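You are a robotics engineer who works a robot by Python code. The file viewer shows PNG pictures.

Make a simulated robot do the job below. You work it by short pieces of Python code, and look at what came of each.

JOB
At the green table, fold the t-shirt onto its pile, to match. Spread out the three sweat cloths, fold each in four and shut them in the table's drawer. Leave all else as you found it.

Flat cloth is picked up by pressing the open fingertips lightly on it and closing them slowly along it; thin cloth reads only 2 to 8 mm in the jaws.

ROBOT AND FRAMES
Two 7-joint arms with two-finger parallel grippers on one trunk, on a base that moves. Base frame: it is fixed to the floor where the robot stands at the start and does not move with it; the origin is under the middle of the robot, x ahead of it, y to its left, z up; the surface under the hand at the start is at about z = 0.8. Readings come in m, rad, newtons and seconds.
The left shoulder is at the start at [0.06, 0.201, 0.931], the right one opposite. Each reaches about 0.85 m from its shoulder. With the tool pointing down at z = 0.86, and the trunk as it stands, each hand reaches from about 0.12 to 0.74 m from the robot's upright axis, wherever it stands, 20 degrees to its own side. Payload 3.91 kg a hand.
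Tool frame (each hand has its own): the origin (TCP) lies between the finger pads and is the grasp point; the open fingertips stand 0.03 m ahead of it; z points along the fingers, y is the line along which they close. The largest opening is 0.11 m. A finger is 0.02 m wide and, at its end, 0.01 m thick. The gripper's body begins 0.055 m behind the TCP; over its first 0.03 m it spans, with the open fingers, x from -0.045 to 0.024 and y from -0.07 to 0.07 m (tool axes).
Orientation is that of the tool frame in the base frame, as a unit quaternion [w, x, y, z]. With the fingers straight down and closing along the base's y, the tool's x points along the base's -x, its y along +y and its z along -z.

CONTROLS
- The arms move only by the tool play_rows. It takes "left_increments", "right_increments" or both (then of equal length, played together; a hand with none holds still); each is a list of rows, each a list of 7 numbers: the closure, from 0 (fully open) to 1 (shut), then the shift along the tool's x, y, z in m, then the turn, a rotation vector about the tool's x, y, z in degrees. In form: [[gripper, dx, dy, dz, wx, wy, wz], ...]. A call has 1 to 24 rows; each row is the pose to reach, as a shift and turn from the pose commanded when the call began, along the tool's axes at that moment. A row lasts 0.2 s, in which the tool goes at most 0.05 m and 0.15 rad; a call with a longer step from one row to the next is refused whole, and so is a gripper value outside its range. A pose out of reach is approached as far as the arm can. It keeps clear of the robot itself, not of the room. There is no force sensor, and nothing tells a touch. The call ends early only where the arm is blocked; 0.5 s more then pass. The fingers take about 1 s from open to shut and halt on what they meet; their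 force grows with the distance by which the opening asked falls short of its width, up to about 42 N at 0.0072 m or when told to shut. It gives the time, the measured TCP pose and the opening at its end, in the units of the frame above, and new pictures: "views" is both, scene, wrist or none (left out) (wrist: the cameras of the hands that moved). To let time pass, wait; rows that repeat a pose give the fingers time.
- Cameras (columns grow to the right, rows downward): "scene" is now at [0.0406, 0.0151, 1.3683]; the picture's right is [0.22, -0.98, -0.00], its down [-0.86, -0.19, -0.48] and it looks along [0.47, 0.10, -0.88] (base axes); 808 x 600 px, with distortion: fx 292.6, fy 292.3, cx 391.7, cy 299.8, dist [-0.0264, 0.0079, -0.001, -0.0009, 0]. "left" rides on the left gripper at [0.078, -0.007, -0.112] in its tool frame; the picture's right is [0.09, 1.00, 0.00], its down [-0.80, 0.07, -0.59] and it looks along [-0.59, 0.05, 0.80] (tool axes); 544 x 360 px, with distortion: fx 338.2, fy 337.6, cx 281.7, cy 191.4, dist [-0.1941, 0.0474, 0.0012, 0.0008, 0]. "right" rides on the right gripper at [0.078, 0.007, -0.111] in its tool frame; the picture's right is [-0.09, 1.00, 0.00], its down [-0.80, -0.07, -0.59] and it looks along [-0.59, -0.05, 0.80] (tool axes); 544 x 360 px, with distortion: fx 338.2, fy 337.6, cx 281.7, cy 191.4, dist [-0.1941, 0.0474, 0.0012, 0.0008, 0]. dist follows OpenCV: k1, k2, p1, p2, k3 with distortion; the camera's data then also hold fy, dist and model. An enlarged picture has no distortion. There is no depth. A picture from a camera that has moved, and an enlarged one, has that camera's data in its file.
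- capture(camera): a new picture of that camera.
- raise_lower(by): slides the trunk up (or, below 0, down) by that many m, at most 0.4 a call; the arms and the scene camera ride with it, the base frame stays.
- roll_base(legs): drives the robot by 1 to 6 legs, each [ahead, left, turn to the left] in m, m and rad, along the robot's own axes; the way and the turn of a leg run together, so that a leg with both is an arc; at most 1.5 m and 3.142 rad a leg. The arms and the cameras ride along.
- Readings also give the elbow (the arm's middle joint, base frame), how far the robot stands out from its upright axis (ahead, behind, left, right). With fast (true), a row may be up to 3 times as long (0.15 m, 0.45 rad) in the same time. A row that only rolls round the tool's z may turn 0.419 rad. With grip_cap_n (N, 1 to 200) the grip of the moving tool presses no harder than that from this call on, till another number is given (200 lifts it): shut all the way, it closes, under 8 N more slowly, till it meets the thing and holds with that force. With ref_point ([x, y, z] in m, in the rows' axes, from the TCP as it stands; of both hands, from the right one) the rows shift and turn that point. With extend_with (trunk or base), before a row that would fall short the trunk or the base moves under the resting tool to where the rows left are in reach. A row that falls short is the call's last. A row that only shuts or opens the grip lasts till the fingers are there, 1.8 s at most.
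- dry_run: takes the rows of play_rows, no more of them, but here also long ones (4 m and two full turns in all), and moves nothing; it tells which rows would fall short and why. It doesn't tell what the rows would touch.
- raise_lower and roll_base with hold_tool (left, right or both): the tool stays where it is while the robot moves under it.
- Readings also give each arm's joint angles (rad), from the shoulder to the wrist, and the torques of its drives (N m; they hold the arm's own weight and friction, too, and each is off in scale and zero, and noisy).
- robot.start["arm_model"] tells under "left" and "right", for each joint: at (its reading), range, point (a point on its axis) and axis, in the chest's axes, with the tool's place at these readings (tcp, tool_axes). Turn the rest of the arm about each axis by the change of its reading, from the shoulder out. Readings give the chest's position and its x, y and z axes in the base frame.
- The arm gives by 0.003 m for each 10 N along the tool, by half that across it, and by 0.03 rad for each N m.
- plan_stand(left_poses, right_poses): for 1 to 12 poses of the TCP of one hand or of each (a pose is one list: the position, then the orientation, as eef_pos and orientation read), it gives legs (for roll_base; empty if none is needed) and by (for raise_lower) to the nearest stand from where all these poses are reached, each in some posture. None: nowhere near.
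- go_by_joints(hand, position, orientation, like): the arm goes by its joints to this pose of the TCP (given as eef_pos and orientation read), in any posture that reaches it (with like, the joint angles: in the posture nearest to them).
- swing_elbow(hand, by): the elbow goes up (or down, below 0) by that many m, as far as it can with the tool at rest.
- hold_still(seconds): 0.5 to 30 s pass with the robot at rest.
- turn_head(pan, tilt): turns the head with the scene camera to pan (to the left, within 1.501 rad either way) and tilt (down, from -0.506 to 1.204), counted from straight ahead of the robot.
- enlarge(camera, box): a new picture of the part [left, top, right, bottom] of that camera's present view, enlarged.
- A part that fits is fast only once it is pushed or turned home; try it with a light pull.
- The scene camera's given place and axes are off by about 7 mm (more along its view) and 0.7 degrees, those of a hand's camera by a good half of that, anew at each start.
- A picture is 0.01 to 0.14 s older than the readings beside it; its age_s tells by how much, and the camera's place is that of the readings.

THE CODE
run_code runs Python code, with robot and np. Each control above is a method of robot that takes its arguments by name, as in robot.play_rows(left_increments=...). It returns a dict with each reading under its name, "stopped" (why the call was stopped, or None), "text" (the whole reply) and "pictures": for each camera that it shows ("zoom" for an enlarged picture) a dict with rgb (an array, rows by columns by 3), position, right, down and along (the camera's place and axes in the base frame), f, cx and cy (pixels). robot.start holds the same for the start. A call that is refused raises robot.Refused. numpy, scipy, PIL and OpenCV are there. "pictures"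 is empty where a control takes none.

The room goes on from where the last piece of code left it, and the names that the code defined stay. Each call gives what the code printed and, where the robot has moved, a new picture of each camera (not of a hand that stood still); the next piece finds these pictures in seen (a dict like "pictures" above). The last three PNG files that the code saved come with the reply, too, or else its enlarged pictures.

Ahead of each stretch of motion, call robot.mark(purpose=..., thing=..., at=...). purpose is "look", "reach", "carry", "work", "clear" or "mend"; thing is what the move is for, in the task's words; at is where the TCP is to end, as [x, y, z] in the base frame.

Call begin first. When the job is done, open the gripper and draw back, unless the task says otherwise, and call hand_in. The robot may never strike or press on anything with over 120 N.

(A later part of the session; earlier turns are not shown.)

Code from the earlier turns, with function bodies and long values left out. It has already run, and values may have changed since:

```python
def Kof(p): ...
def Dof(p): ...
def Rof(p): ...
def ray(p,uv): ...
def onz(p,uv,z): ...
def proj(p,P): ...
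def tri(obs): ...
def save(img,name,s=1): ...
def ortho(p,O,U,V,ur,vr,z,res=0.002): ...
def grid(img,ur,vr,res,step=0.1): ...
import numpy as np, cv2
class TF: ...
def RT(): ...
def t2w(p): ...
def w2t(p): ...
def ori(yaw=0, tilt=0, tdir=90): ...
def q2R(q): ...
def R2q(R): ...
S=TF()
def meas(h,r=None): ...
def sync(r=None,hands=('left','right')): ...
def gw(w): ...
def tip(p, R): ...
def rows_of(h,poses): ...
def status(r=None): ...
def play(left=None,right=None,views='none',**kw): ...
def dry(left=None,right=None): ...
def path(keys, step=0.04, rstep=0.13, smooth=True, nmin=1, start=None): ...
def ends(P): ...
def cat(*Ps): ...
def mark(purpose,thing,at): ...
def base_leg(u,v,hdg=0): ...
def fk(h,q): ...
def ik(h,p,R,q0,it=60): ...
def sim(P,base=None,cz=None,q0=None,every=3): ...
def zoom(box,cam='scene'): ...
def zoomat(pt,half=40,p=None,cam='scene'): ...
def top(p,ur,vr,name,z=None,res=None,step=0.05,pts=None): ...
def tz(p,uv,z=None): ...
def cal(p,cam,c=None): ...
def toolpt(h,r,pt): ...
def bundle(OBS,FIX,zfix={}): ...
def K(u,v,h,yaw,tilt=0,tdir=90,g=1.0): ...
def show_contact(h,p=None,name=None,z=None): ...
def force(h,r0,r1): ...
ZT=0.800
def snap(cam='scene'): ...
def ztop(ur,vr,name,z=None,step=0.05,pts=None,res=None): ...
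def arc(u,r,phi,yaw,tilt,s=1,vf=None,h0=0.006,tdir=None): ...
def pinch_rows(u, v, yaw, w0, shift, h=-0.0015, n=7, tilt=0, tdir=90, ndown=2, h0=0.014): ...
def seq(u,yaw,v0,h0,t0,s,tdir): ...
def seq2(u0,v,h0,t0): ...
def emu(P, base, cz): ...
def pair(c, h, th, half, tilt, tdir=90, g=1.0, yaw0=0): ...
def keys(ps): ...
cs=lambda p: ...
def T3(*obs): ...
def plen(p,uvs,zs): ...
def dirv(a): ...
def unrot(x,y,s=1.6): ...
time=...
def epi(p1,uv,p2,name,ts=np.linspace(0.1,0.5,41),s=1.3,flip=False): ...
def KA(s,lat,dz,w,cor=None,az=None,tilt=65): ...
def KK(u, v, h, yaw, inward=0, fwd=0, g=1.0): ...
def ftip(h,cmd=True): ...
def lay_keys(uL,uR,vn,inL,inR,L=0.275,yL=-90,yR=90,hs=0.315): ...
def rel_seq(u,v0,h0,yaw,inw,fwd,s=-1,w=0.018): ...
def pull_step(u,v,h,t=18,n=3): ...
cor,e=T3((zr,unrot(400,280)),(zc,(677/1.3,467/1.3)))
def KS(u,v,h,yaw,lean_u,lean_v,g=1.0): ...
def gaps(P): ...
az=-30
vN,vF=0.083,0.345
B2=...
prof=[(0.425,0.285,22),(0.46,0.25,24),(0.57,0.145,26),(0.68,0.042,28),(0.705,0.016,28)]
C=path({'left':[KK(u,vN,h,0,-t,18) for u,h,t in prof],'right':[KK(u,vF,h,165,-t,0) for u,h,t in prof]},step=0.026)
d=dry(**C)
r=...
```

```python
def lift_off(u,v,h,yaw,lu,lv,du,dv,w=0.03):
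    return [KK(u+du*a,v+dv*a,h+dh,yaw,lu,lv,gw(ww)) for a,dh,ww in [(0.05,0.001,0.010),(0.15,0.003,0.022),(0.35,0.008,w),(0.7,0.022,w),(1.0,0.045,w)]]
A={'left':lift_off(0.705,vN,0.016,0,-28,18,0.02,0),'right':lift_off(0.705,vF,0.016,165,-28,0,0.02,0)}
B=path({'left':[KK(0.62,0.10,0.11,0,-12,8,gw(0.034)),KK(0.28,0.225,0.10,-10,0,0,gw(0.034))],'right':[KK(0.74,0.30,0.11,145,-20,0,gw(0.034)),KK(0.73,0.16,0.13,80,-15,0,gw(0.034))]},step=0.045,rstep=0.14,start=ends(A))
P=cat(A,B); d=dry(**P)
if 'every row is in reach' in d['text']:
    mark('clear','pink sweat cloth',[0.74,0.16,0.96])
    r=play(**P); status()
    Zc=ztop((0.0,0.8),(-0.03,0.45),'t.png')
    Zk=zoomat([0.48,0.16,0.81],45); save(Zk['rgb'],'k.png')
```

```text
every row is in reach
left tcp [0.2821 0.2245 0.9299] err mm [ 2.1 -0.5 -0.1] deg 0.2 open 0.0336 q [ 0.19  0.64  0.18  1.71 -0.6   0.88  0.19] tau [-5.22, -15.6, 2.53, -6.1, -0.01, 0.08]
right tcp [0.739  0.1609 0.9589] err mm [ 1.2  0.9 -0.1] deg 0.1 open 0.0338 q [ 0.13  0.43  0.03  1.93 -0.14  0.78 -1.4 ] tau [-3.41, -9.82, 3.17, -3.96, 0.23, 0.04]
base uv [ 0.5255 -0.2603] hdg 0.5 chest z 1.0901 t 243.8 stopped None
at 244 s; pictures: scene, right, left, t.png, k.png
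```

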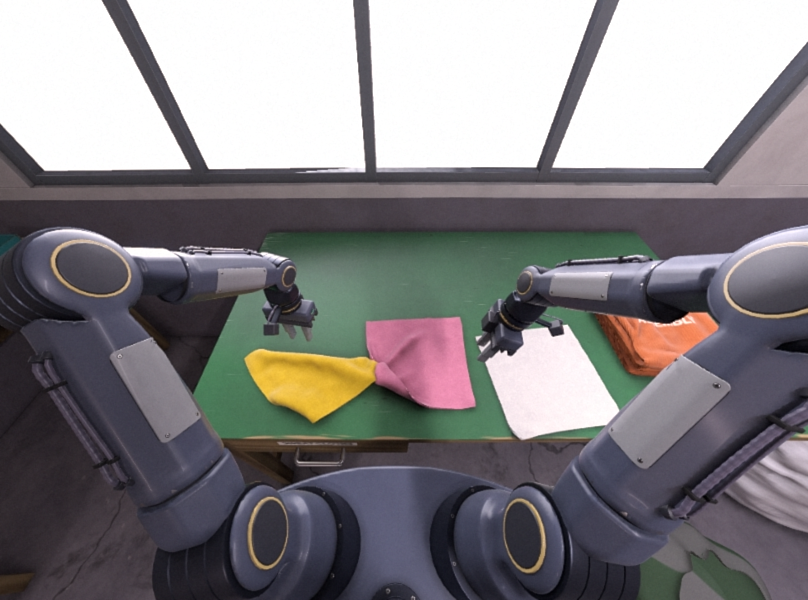

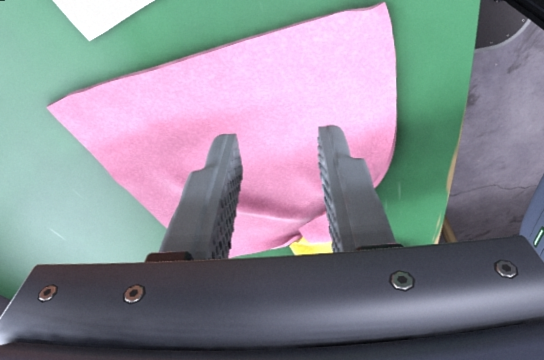

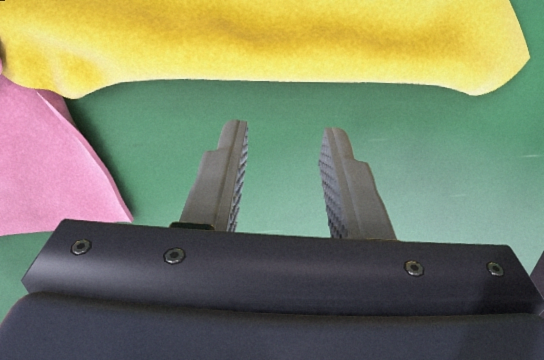

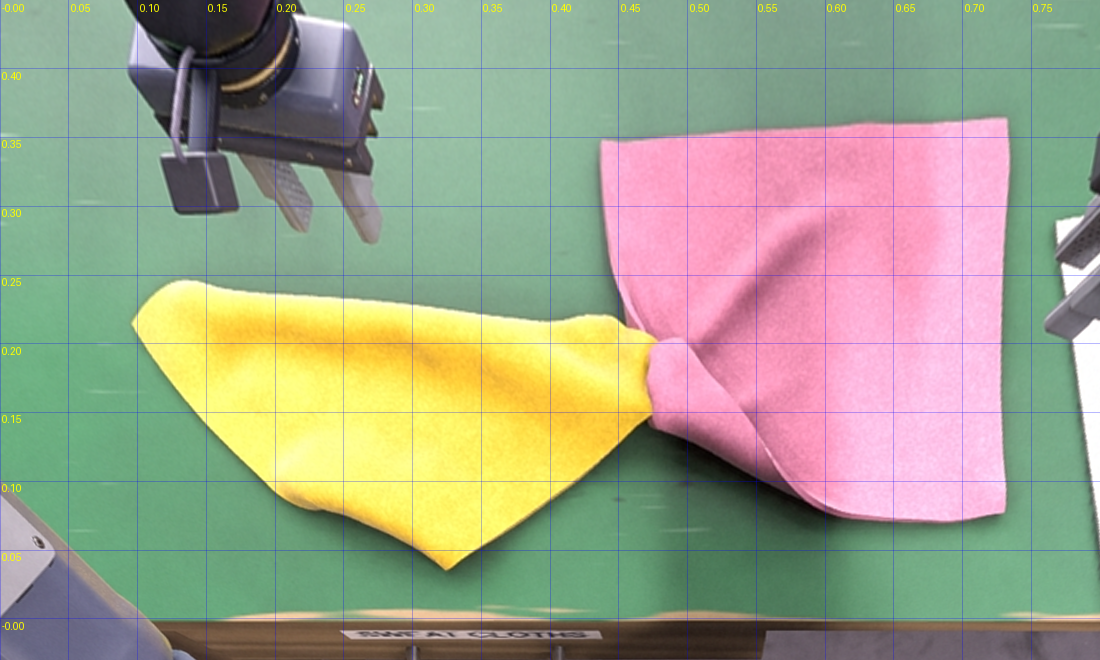

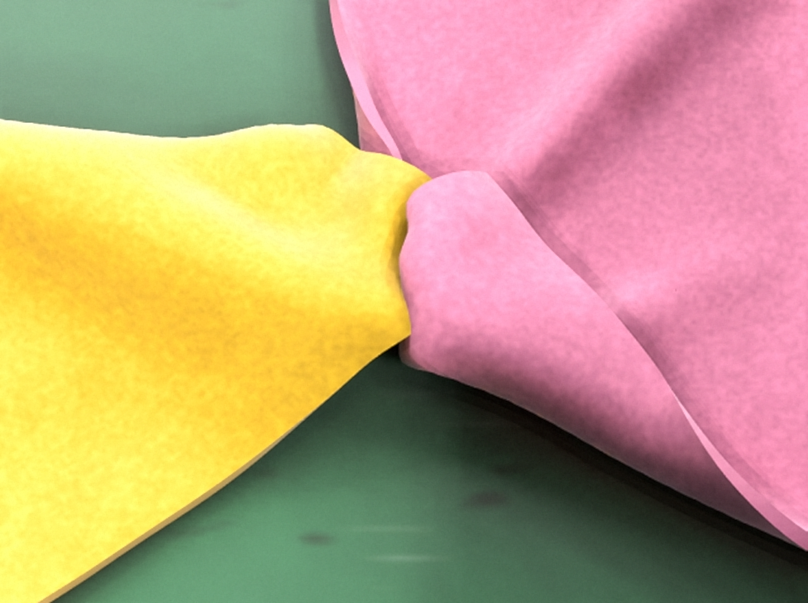

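```python
Zq=ztop((0.04,0.24),(0.12,0.30),'q.png',step=0.02)
mark('reach','yellow sweat cloth: corner',[0.115,0.212,0.87])
r=robot.roll_base(legs=[base_leg(0.20,-0.30,0)]); sync(r); status()
Zq=ztop((0.04,0.24),(0.12,0.30),'q2.png',step=0.02)
```

```text
left tcp [-0.047   0.1875  0.9298] err mm [0. 0. 0.] deg 0.0 open 0.0336 q [ 0.19  0.64  0.18  1.71 -0.61  0.88  0.2 ] tau [-4.81, -15.2, 2.71, -6.44, 0.08, 0.17]
right tcp [0.4098 0.1219 0.959 ] err mm [0. 0. 0.] deg 0.0 open 0.0338 q [ 0.13  0.43  0.03  1.93 -0.14  0.78 -1.4 ] tau [-3.84, -10.9, 2.46, -3.79, 0.24, -0.08]
base uv [ 0.193  -0.2947] hdg 0.2 chest z 1.0901 t 246.4 stopped None
at 246 s; pictures: scene, right, left, q.png, q2.png
```

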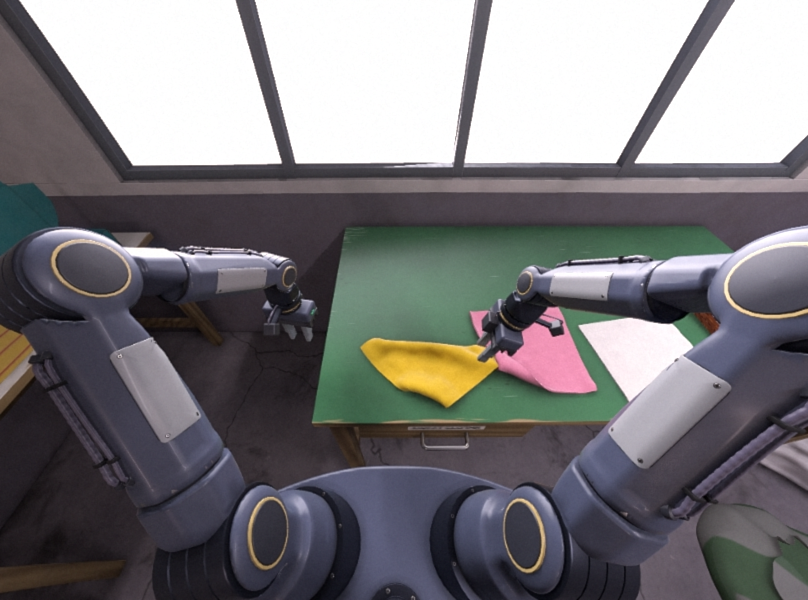

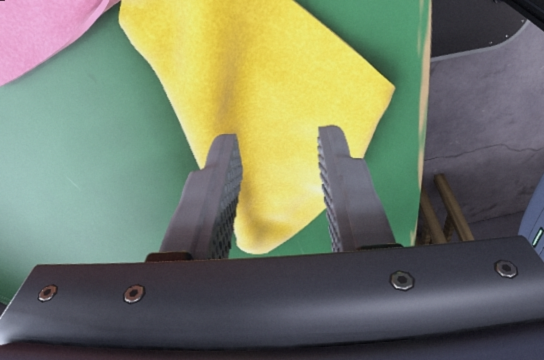

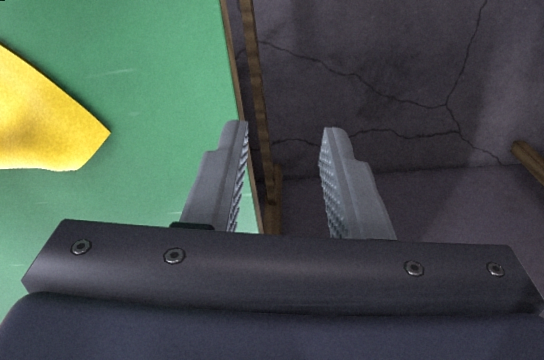

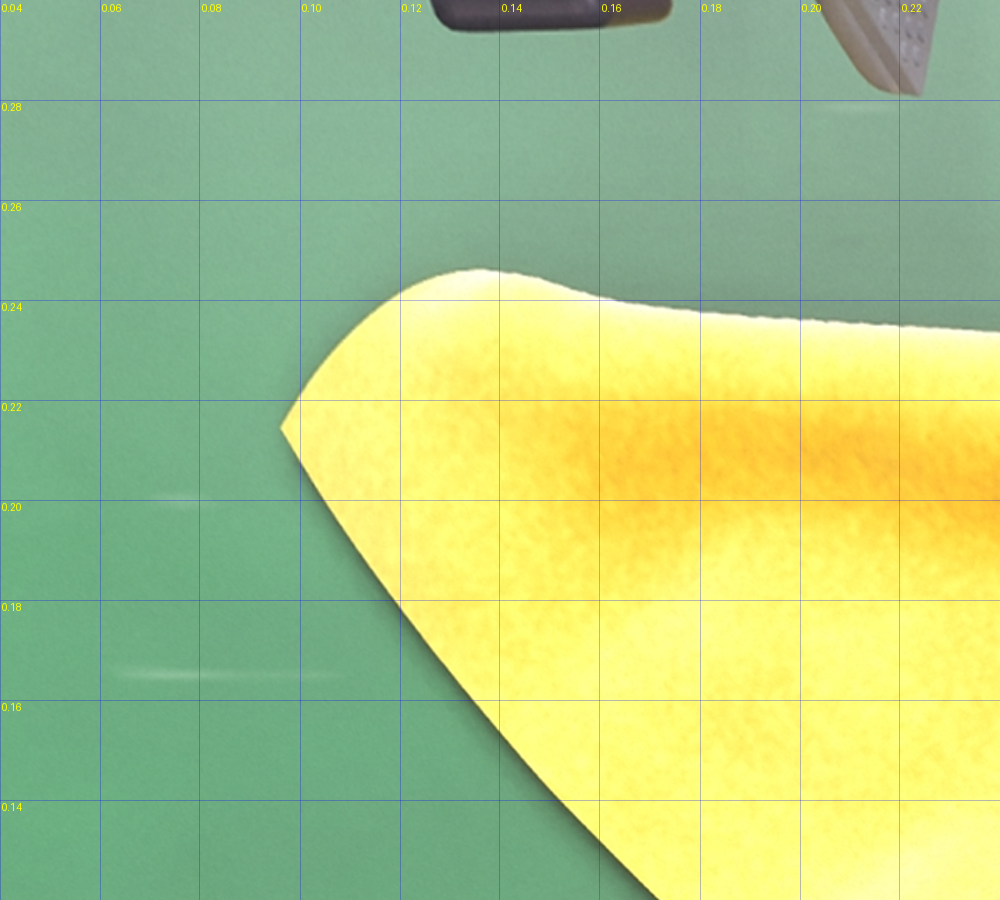

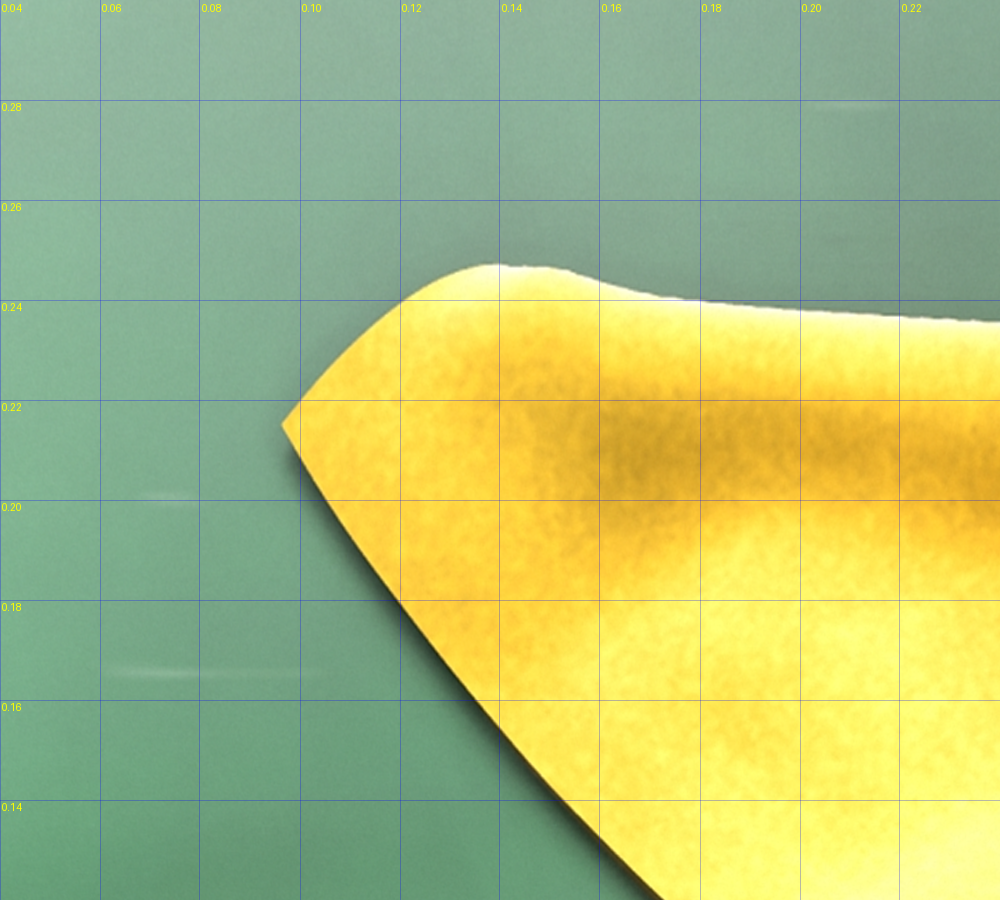

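```python
cQ=np.array([0.096,0.215]); aQ=-12; w0=0.034; c=cQ+0.0145*dirv(aQ)
A=path({'right':[K(0.22,0.19,0.10,25,0,0,gw(w0)),K(c[0],c[1],0.035,aQ,0,0,gw(w0))],'left':[K(-0.055,0.12,0.14,-42,28,10,gw(0.04)),K(-0.04,0.05,0.17,-70,55,20,gw(0.04))]},step=0.04,rstep=0.14)
rows=pinch_rows(c[0],c[1],aQ,w0,0.012*dirv(aQ),h=-0.0008,h0=0.035,ndown=3,tilt=2,tdir=aQ)
P=cat(A,{'right':rows,'left':[A['left'][-1]]*len(rows)}); d=dry(**P)
if 'every row is in reach' in d['text']:
    mark('reach','yellow sweat cloth: corner',[0.122,0.209,0.83])
    r=play(**A); r0=r; r=play(right=rows); status(); print(force('right',r0,r))
    Zr=zoom([170,30,400,200],'right')
```

```text
every row is in reach
left tcp [-0.0639  0.0414  0.987 ] err mm [-0.8 -0.2 -0.2] deg 0.3 open 0.0396 q [ 1.67  0.53  1.16  2.17  0.22  0.79 -2.  ] tau [-1.84, -11.16, 3.7, -4.1, 0.69, 0.52]
right tcp [0.1195 0.2102 0.8326] err mm [-1.3  0.5  3.4] deg 0.5 open 0.004 q [-0.73  1.3  -0.39  1.24  0.08  0.84  0.72] tau [-2.8, -13.45, -0.88, -1.88, -0.24, 0.16]
base uv [ 0.1931 -0.2948] hdg 0.2 chest z 1.0905 t 252.9 stopped None
[0.2933 2.1486 8.6208]
at 253 s; pictures: scene, right, left, 318_zoom.png
```

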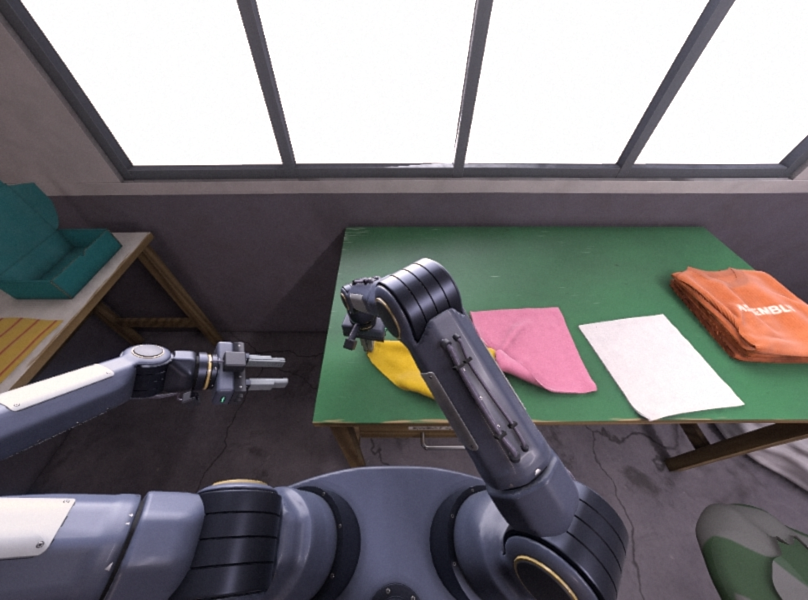

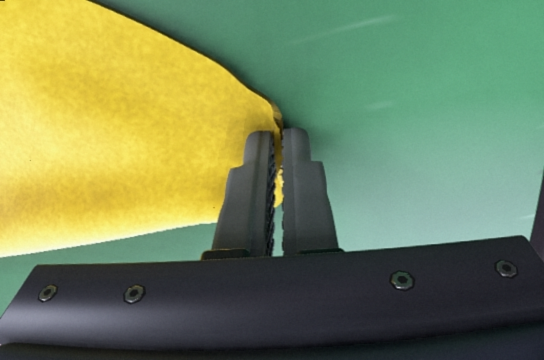

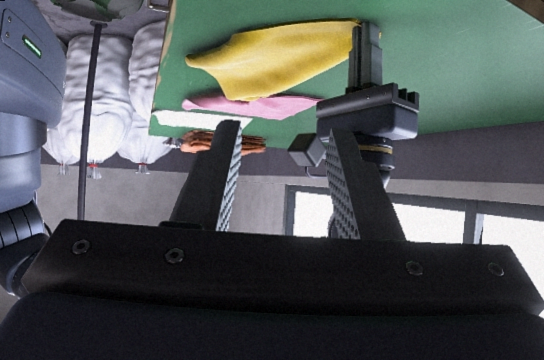

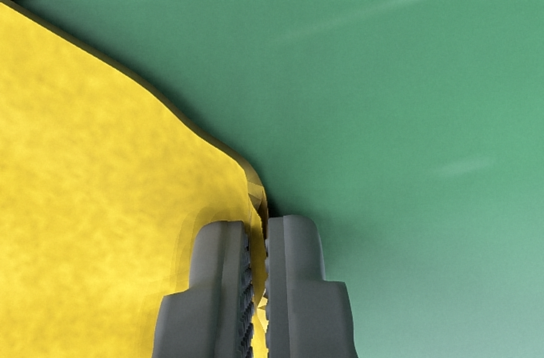

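```python
P=path({'right':[KK(0.14,0.203,0.08,-10,0,0),KK(0.255,0.16,0.285,-4,0,6),KK(0.385,0.115,0.42,0,0,12)],
        'left':[K(-0.035,0.05,0.17,-72,56,18,gw(0.04)),K(0.06,0.055,0.172,-77,61,13,gw(0.04)),K(0.18,0.065,0.172,-80,65,10,gw(0.04))]},step=0.032,rstep=0.13)
d=dry(**P)
if 'every row is in reach' in d['text']:
    mark('work','yellow sweat cloth: lift by its corner',[0.385,0.11,1.25])
    r=play(**P); status(); time.sleep(2)
    Zl=zoom([140,0,430,235],'left'); save(Zl['rgb'][::-1,::-1],'l.png',1.6)
    Zc=zoom([400,240,600,420]); save(Zc['rgb'],'c.png',1.3)
```

```text
every row is in reach
left tcp [0.1531 0.0606 0.9848] err mm [-0.1  0.4  0.1] deg 0.2 open 0.0396 q [ 0.96  0.89  1.04  2.3   0.24  0.22 -1.82] tau [-3.0, -12.23, 4.98, -2.51, 0.26, 0.48]
right tcp [0.3859 0.1073 1.2489] err mm [ 0.9 -1.5 -0.4] deg 0.3 open 0.0037 q [-0.95  0.06 -0.57  1.53 -0.37  1.5   0.36] tau [-2.36, -1.1, 1.94, -6.55, -0.14, -0.32]
base uv [ 0.1932 -0.2948] hdg 0.2 chest z 1.0904 t 256.9 stopped None
at 260 s; pictures: scene, right, left, l.png, c.png
```

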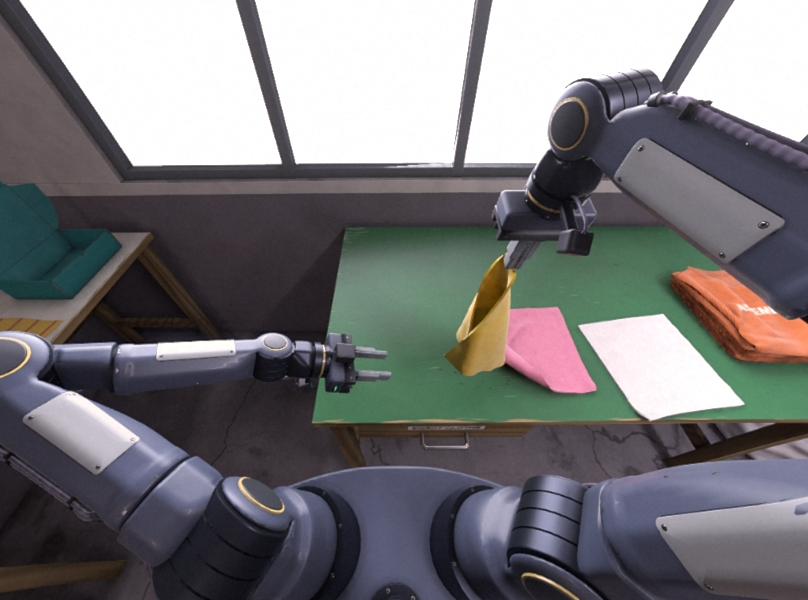

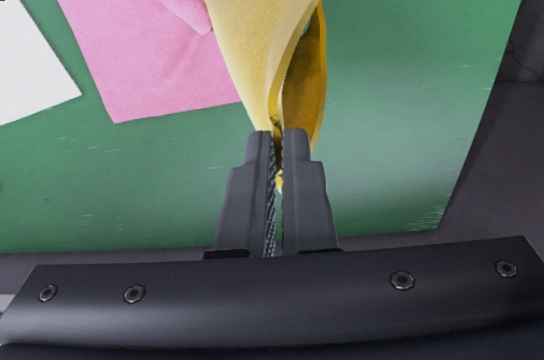

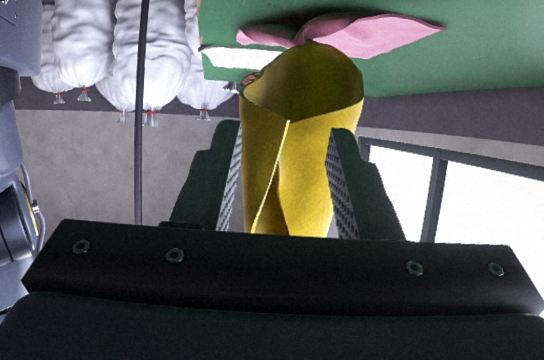

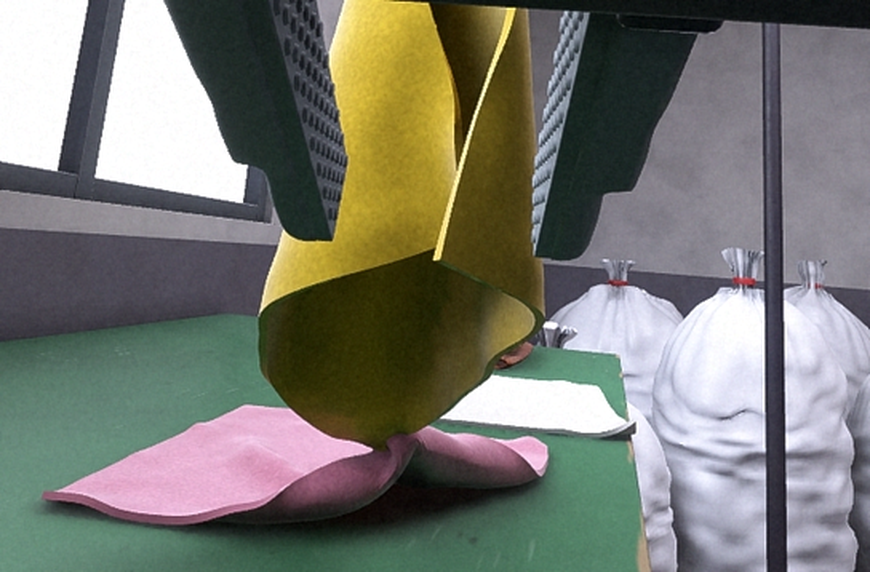

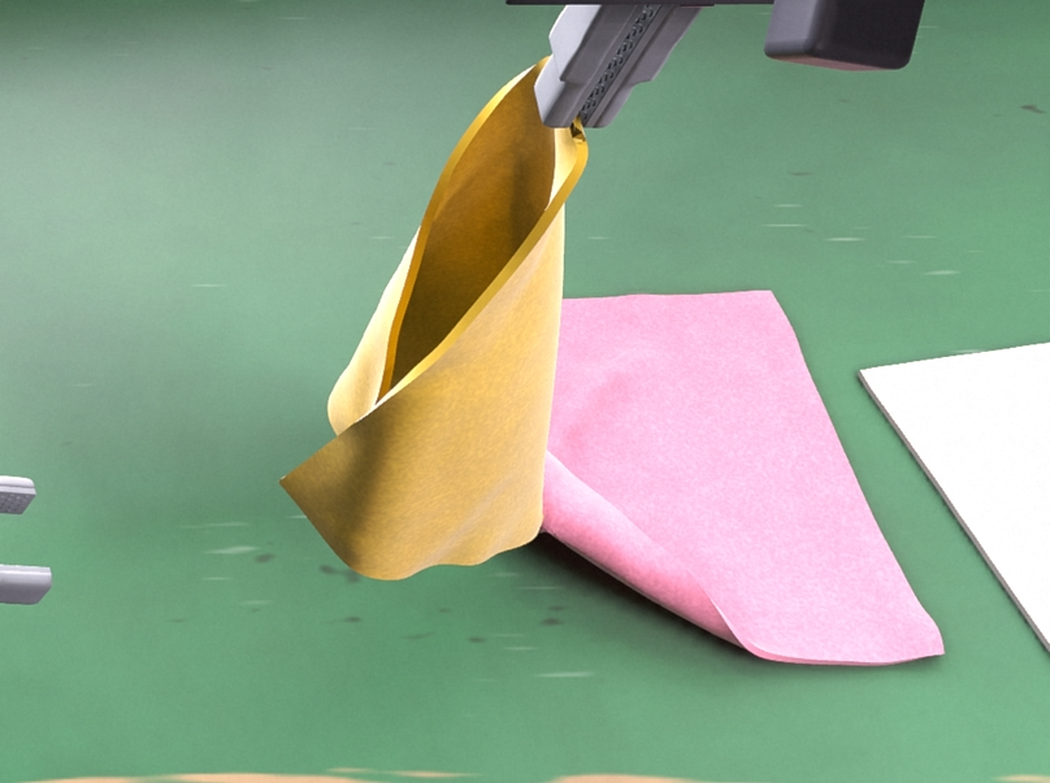

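```python
Zl=zoom([140,0,430,235],'left'); Zc=zoom([400,240,600,420])
zl=cal(Zl,'left'); zc=cs(Zc)
cor,e=T3((zl,unrot(438,260)),(zc,(280/1.3,481/1.3))); print('corner',cor,e)
print('bottom edge',*T3((zl,unrot(536,318)),(zc,(375/1.3,578/1.3))))
print('upper edge',*T3((zl,unrot(470,130)),(zc,(400/1.3,384/1.3))))
epi(zl,unrot(438,260),zc,'c.png')
print('link',[tz(zl,unrot(385,447),z) for z in (0.82,0.84,0.86)])
```

```text
corner [0.3093 0.0974 0.962 ] [10.6  9.7]
bottom edge [0.3557 0.0589 0.9387] [2.6 2.6]
upper edge [0.3632 0.1054 1.0258] [18.5 22.1]
link [array([0.5854, 0.1792, 0.82  ]), array([0.5072, 0.1583, 0.84  ]), array([0.429 , 0.1375, 0.86  ])]
at 260 s; pictures: c.png
```

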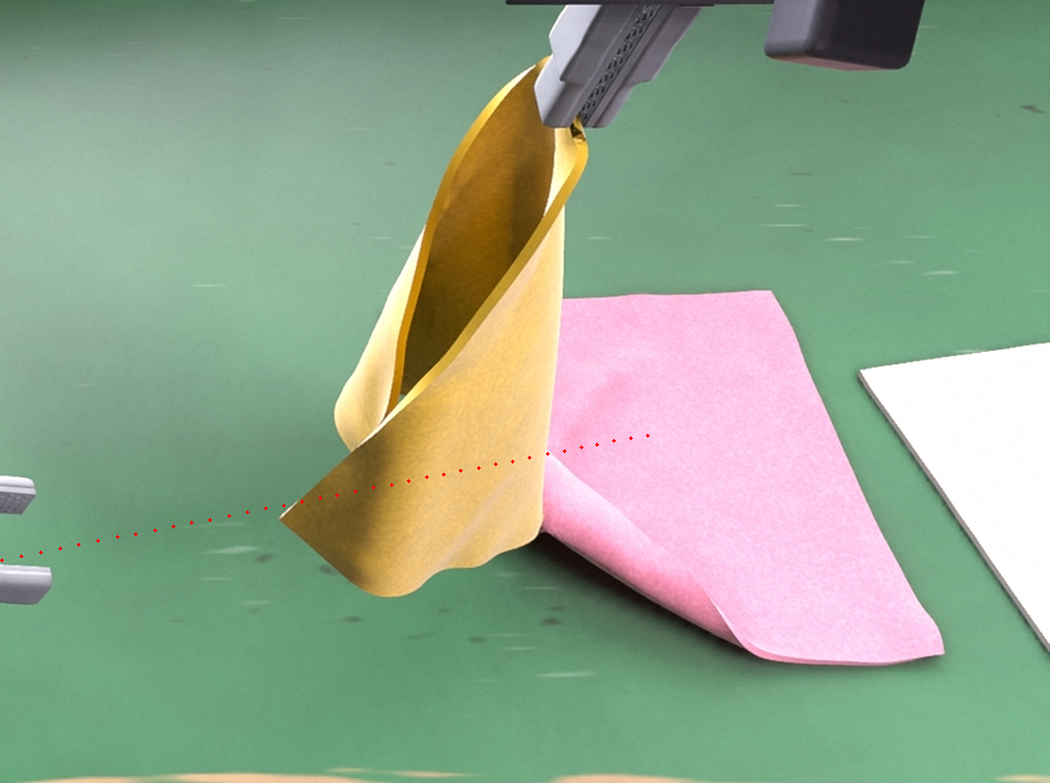

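```python
def yellow_tip(Z):
    im=Z['rgb'].astype(int); m=(im[...,0]>im[...,1]+8)&(im[...,1]>im[...,2]+30); m[:300]=False; m[:,:100]=False
    m=cv2.morphologyEx(m.astype(np.uint8),cv2.MORPH_OPEN,np.ones((2,2),np.uint8))>0
    ys,xs=np.nonzero(m); i=xs.min(); return i,ys[xs<=i+1].mean()
time.sleep(3.0)
for k in range(3):
    Zc=zoom([400,240,600,420]); print(yellow_tip(Zc)); time.sleep(0.2)
Zl=zoom([140,0,430,235],'left'); save(Zl['rgb'][::-1,::-1],'l.png',1.6); save(Zc['rgb'],'c.png',1.3)
```

```text
(np.int64(101), np.float64(602.0))
(np.int64(101), np.float64(602.0))
(np.int64(101), np.float64(602.0))
at 260 s; pictures: l.png, c.png
```

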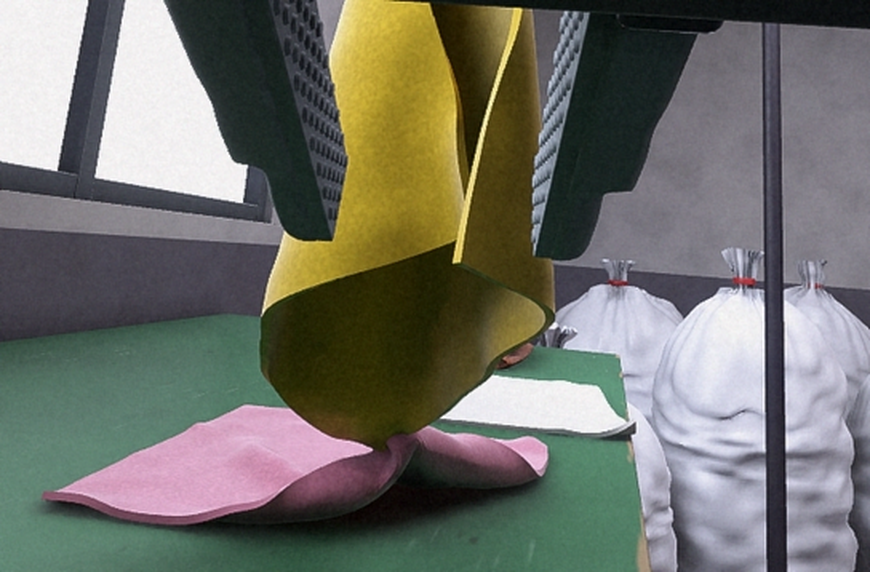

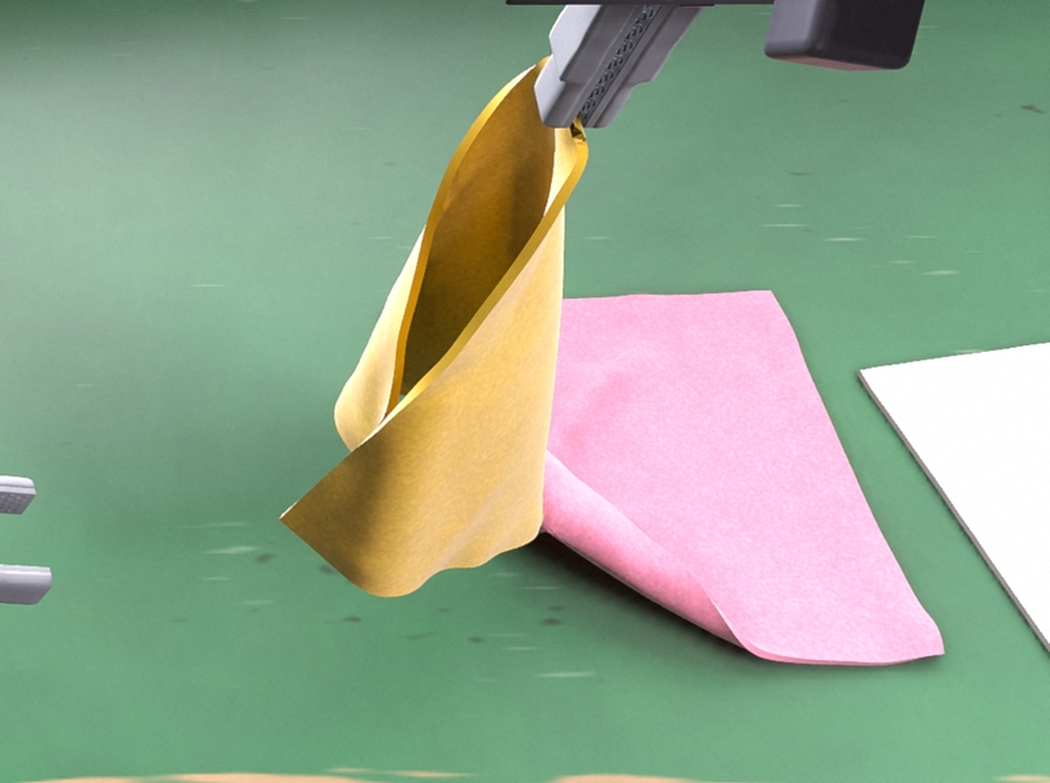

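```python
zl=cal(Zl,'left'); zc=cs(Zc)
c2,e=T3((zl,unrot(457,263)),(zc,(280/1.3,517/1.3))); print('corner',c2,e)
print('bottom edge',*T3((zl,unrot(548,312)),(zc,(385/1.3,596/1.3))))
cor=c2+np.array([0,0.005,0])
def KB(s,lat,dz,w,cor,az,tilt=65):
    # left hand: comes from azimuth az, camera underneath
    q=cor[:2]+s*dirv(az)+lat*dirv(az+90)
    return K(q[0],q[1],cor[2]-ZT+dz,az-270,tilt,az-180,gw(w) if w>0 else 1.0)
azL=162
A=path({'left':[KB(0.04,0,0.018,0.042,cor,azL),KB(-0.027,0,0.010,0.042,cor,azL)]},step=0.025,rstep=0.12)
d=dry(**A)
if 'every row is in reach' in d['text']:
    mark('reach','yellow sweat cloth: second corner',[0.31,0.092,0.985])
    r=play(**A); status()
    Zl=zoom([140,0,430,235],'left'); save(Zl['rgb'][::-1,::-1],'l.png',1.6)
    Zc=zoom([380,300,520,400]); save(Zc['rgb'],'c.png',1.3)
```

```text
corner [0.3069 0.0844 0.9588] [1.2 1.1]
bottom edge [0.359  0.0515 0.9401] [2. 2.]
every row is in reach
left tcp [0.3067 0.0893 0.9815] err mm [ 0.1 -0.2  0. ] deg 0.3 open 0.0416 q [ 0.29  1.11  0.82  1.8   0.14  0.58 -1.71] tau [-5.27, -15.12, 6.14, -3.82, 0.64, 0.32]
right tcp [0.3874 0.1076 1.2484] err mm [ 2.4 -1.2 -0.9] deg 0.2 open 0.0037 q [-0.95  0.05 -0.56  1.54 -0.38  1.49  0.37] tau [-2.62, -1.06, 2.49, -6.05, -0.07, -0.28]
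base uv [ 0.1932 -0.2948] hdg 0.1 chest z 1.0898 t 262.5 stopped None
at 263 s; pictures: scene, left, l.png, c.png
```

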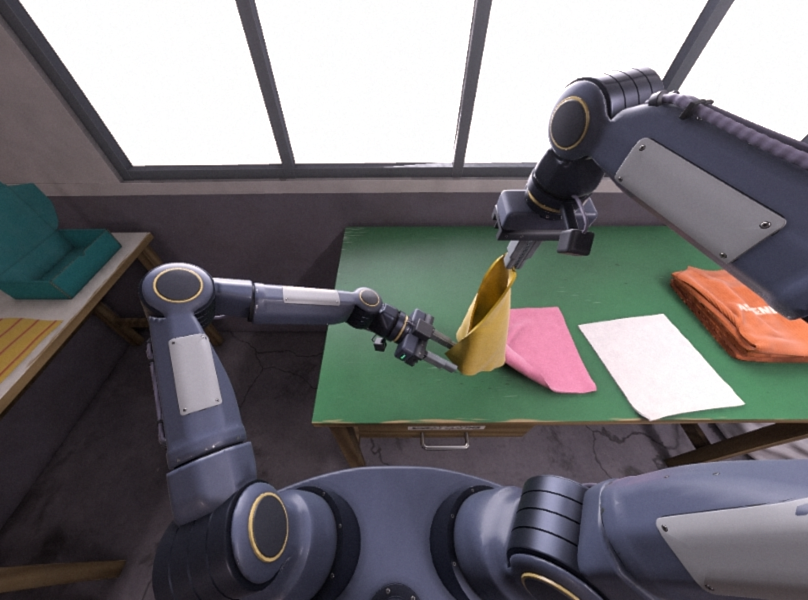

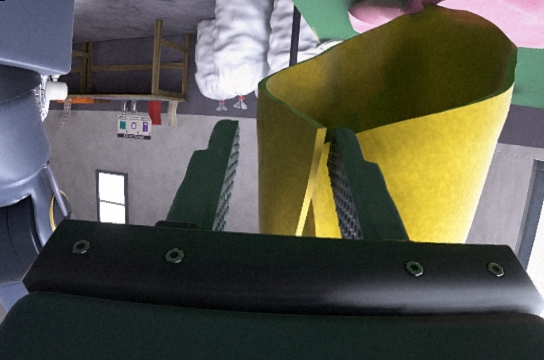

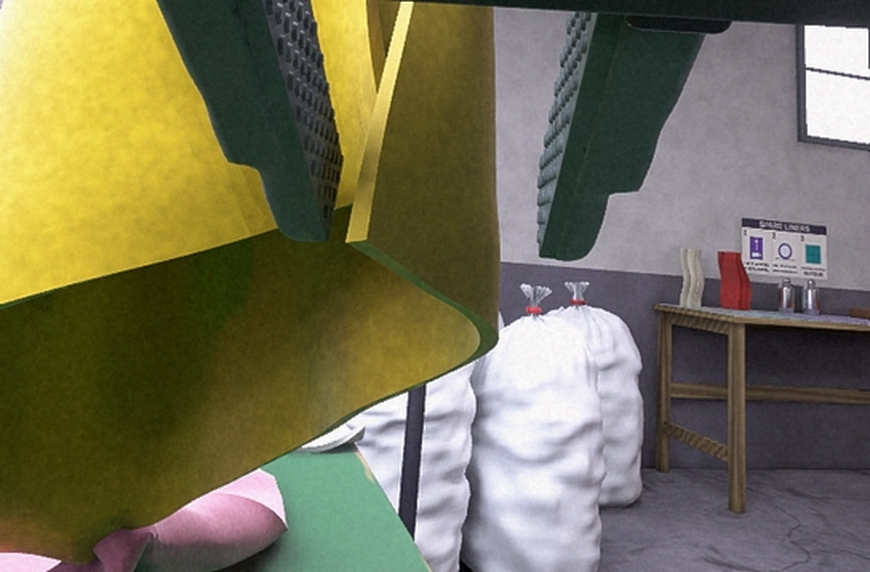

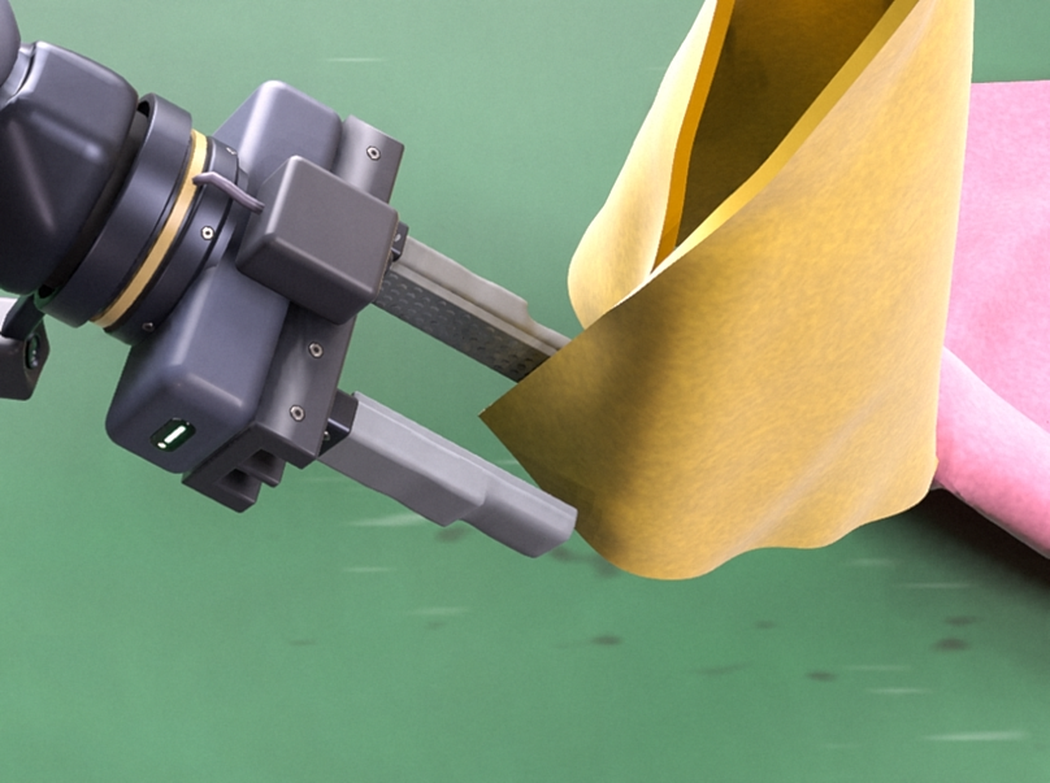

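```python
r=play(left=[KB(-0.028,-0.004,0.010,0.022,cor,azL),KB(-0.029,-0.006,0.010,0,cor,azL),KB(-0.029,-0.006,0.010,0,cor,azL)]); print(r['left_opening'], np.linalg.norm(ftip('left')-ftip('right')))
B=path({'left':[K(0.335,0.055,0.215,-70,52,-5),KK(0.37,0.052,0.275,-25,42,4),KK(0.405,0.06,0.322,8,36,8)],
        'right':[KK(0.38,0.19,0.395,3,2,12),KK(0.372,0.27,0.355,7,5,10),KK(0.362,0.32,0.322,10,8,8)]},step=0.028,rstep=0.13)
print(gaps(B))
Fe=np.array([0.181,0.062]);Qe=np.array([0.136,0.320])
prof=[(0.93,0.295,36,8),(0.80,0.245,35,8),(0.45,0.135,32,7),(0.10,0.04,30,6),(0,0.016,28,5)]
F0=np.array([0.405,0.06]);Q0=np.array([0.362,0.32])
C=path({'left':[KK(*(Fe+(F0-Fe)*a),h,8,tl,8) for a,h,tl,tr in prof],'right':[KK(*(Qe+(Q0-Qe)*a),h,10,tr,4) for a,h,tl,tr in prof]},step=0.026,start=ends(B))
sim(cat(B,C),every=6); d=dry(**cat(B,C))
if r['left_opening']>0.0015 and 'every row is in reach' in d['text']:
    mark('work','yellow sweat cloth: spread it between the hands',[0.36,0.32,1.15])
    r=play(**B); status(); Zc=zoom([400,240,620,420])
```

```text
0.0029 0.25751774352413015
[0.248 0.241 0.236 0.232 0.229 0.226 0.224 0.224 0.225 0.229 0.234 0.239 0.246 0.254 0.264]
left 0 [0.31  0.084 0.992] [ 0.24  1.05  0.8   1.84  0.19  0.51 -1.6 ] elbow [-0.13  0.05  1.23] 
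left 6 [0.319 0.053 1.056] [-0.21  0.59  0.47  1.99  0.47  0.38 -0.78] elbow [-0.07 -0.05  1.37] 
left 12 [0.369 0.052 1.123] [-0.91  0.51 -0.1   1.76  0.37  0.59  0.37] elbow [ 0.01 -0.14  1.41] 
left 18 [0.337 0.057 1.059] [-0.88  0.55 -0.15  1.9   0.42  0.47  0.49] elbow [ 0.02 -0.13  1.41] 
left 24 [0.248 0.058 0.937] [-0.41  0.68  0.1   2.15  0.49  0.13  0.08] elbow [-0.02 -0.04  1.37] 
left 29 [0.167 0.058 0.842] [-0.    0.88  0.2   2.22  0.34 -0.09 -0.13] elbow [-0.08  0.02  1.29] 
right 0 [0.384 0.124 1.245] [-0.92  0.12 -0.59  1.49 -0.34  1.47  0.31] elbow [ 0.48 -0.21  1.42] 
right 6 [0.376 0.214 1.211] [-0.72  0.42 -0.6   1.28 -0.2   1.39  0.1 ] elbow [ 0.41 -0.13  1.41] 
right 12 [0.364 0.293 1.167] [-0.55  0.71 -0.56  0.98 -0.12  1.42 -0.03] elbow [ 0.37 -0.05  1.37] 
right 18 [0.306 0.318 1.064] [-0.52  0.95 -0.52  0.93 -0.08  1.35  0.04] elbow [0.33 0.   1.32] 
right 24 [0.216 0.318 0.942] [-0.57  1.2  -0.47  0.94 -0.03  1.15  0.19] elbow [0.28 0.03 1.26] 
right 29 [0.133 0.318 0.846] [-0.57  1.48 -0.43  0.71  0.02  1.11  0.31] elbow [0.23 0.05 1.18] 
every row is in reach
left tcp [0.3862 0.0569 1.1447] err mm [-1.2  0.3 -1.3] deg 0.7 open 0.0028 q [-1.04  0.54 -0.2   1.66  0.3   0.69  0.73] tau [-3.57, -12.15, 1.74, -8.61, 0.6, -0.19]
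right tcp [0.3596 0.3145 1.1509] err mm [ 1.7 -1.4 -0.5] deg 0.1 open 0.0036 q [-0.52  0.8  -0.56  0.89 -0.12  1.44 -0.05] tau [-6.1, -14.53, -0.28, -6.51, -0.22, -0.7]
base uv [ 0.1932 -0.2948] hdg 0.1 chest z 1.0905 t 267.5 stopped None
at 268 s; pictures: scene, right, left, 339_zoom.png
```

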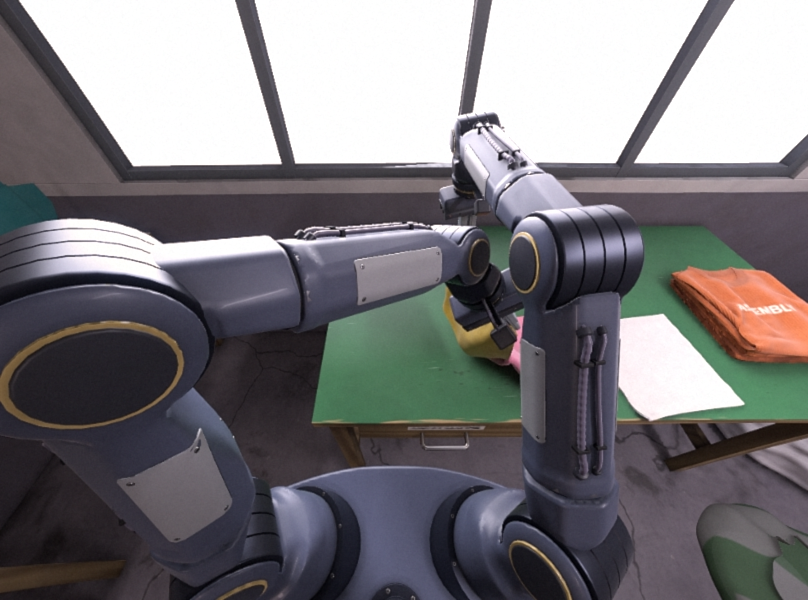

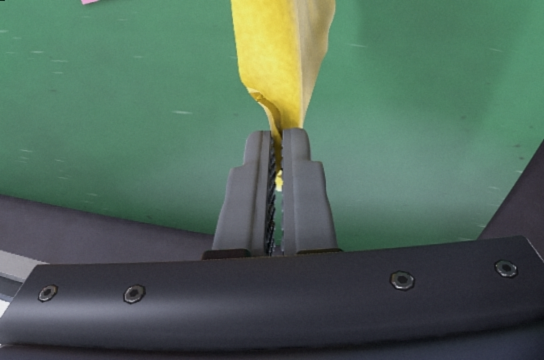

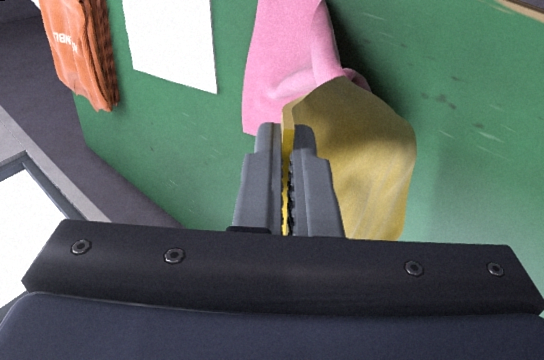

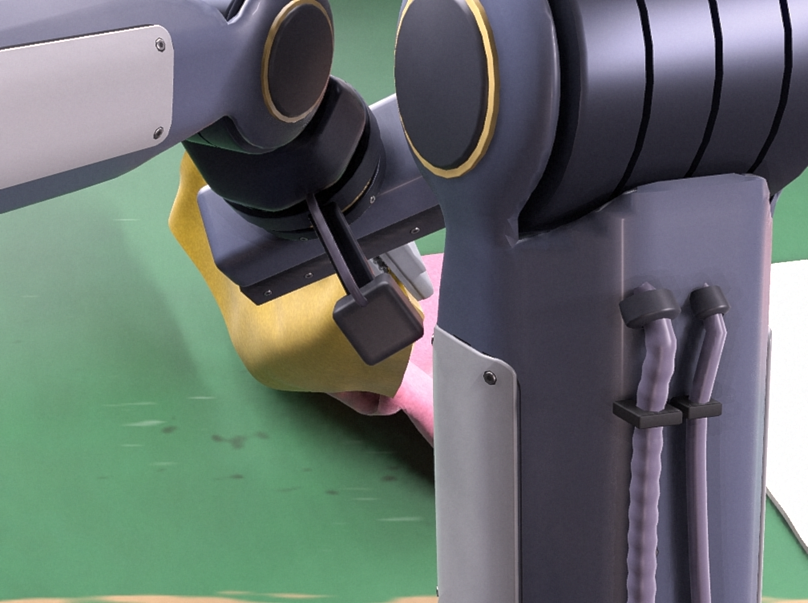

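```python
status()
p=snap('scene')
save(p['rgb'],'s.png') if False else None
import inspect
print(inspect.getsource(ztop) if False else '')
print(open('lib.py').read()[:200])
ztop((0.0,0.8),(-0.05,0.5),'a.png')
```

```text
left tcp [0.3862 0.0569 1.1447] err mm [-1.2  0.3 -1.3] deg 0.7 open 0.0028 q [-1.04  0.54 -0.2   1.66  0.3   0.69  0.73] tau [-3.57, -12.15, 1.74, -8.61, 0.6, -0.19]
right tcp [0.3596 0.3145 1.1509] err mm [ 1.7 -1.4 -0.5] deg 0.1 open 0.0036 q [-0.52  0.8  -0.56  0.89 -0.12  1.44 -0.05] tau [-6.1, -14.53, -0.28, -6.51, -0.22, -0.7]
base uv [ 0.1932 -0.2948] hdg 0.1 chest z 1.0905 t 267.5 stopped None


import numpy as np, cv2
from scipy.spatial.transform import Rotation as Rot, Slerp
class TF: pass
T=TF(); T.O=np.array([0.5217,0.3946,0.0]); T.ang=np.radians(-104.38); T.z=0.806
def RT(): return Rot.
at 269 s; pictures: a.png
```

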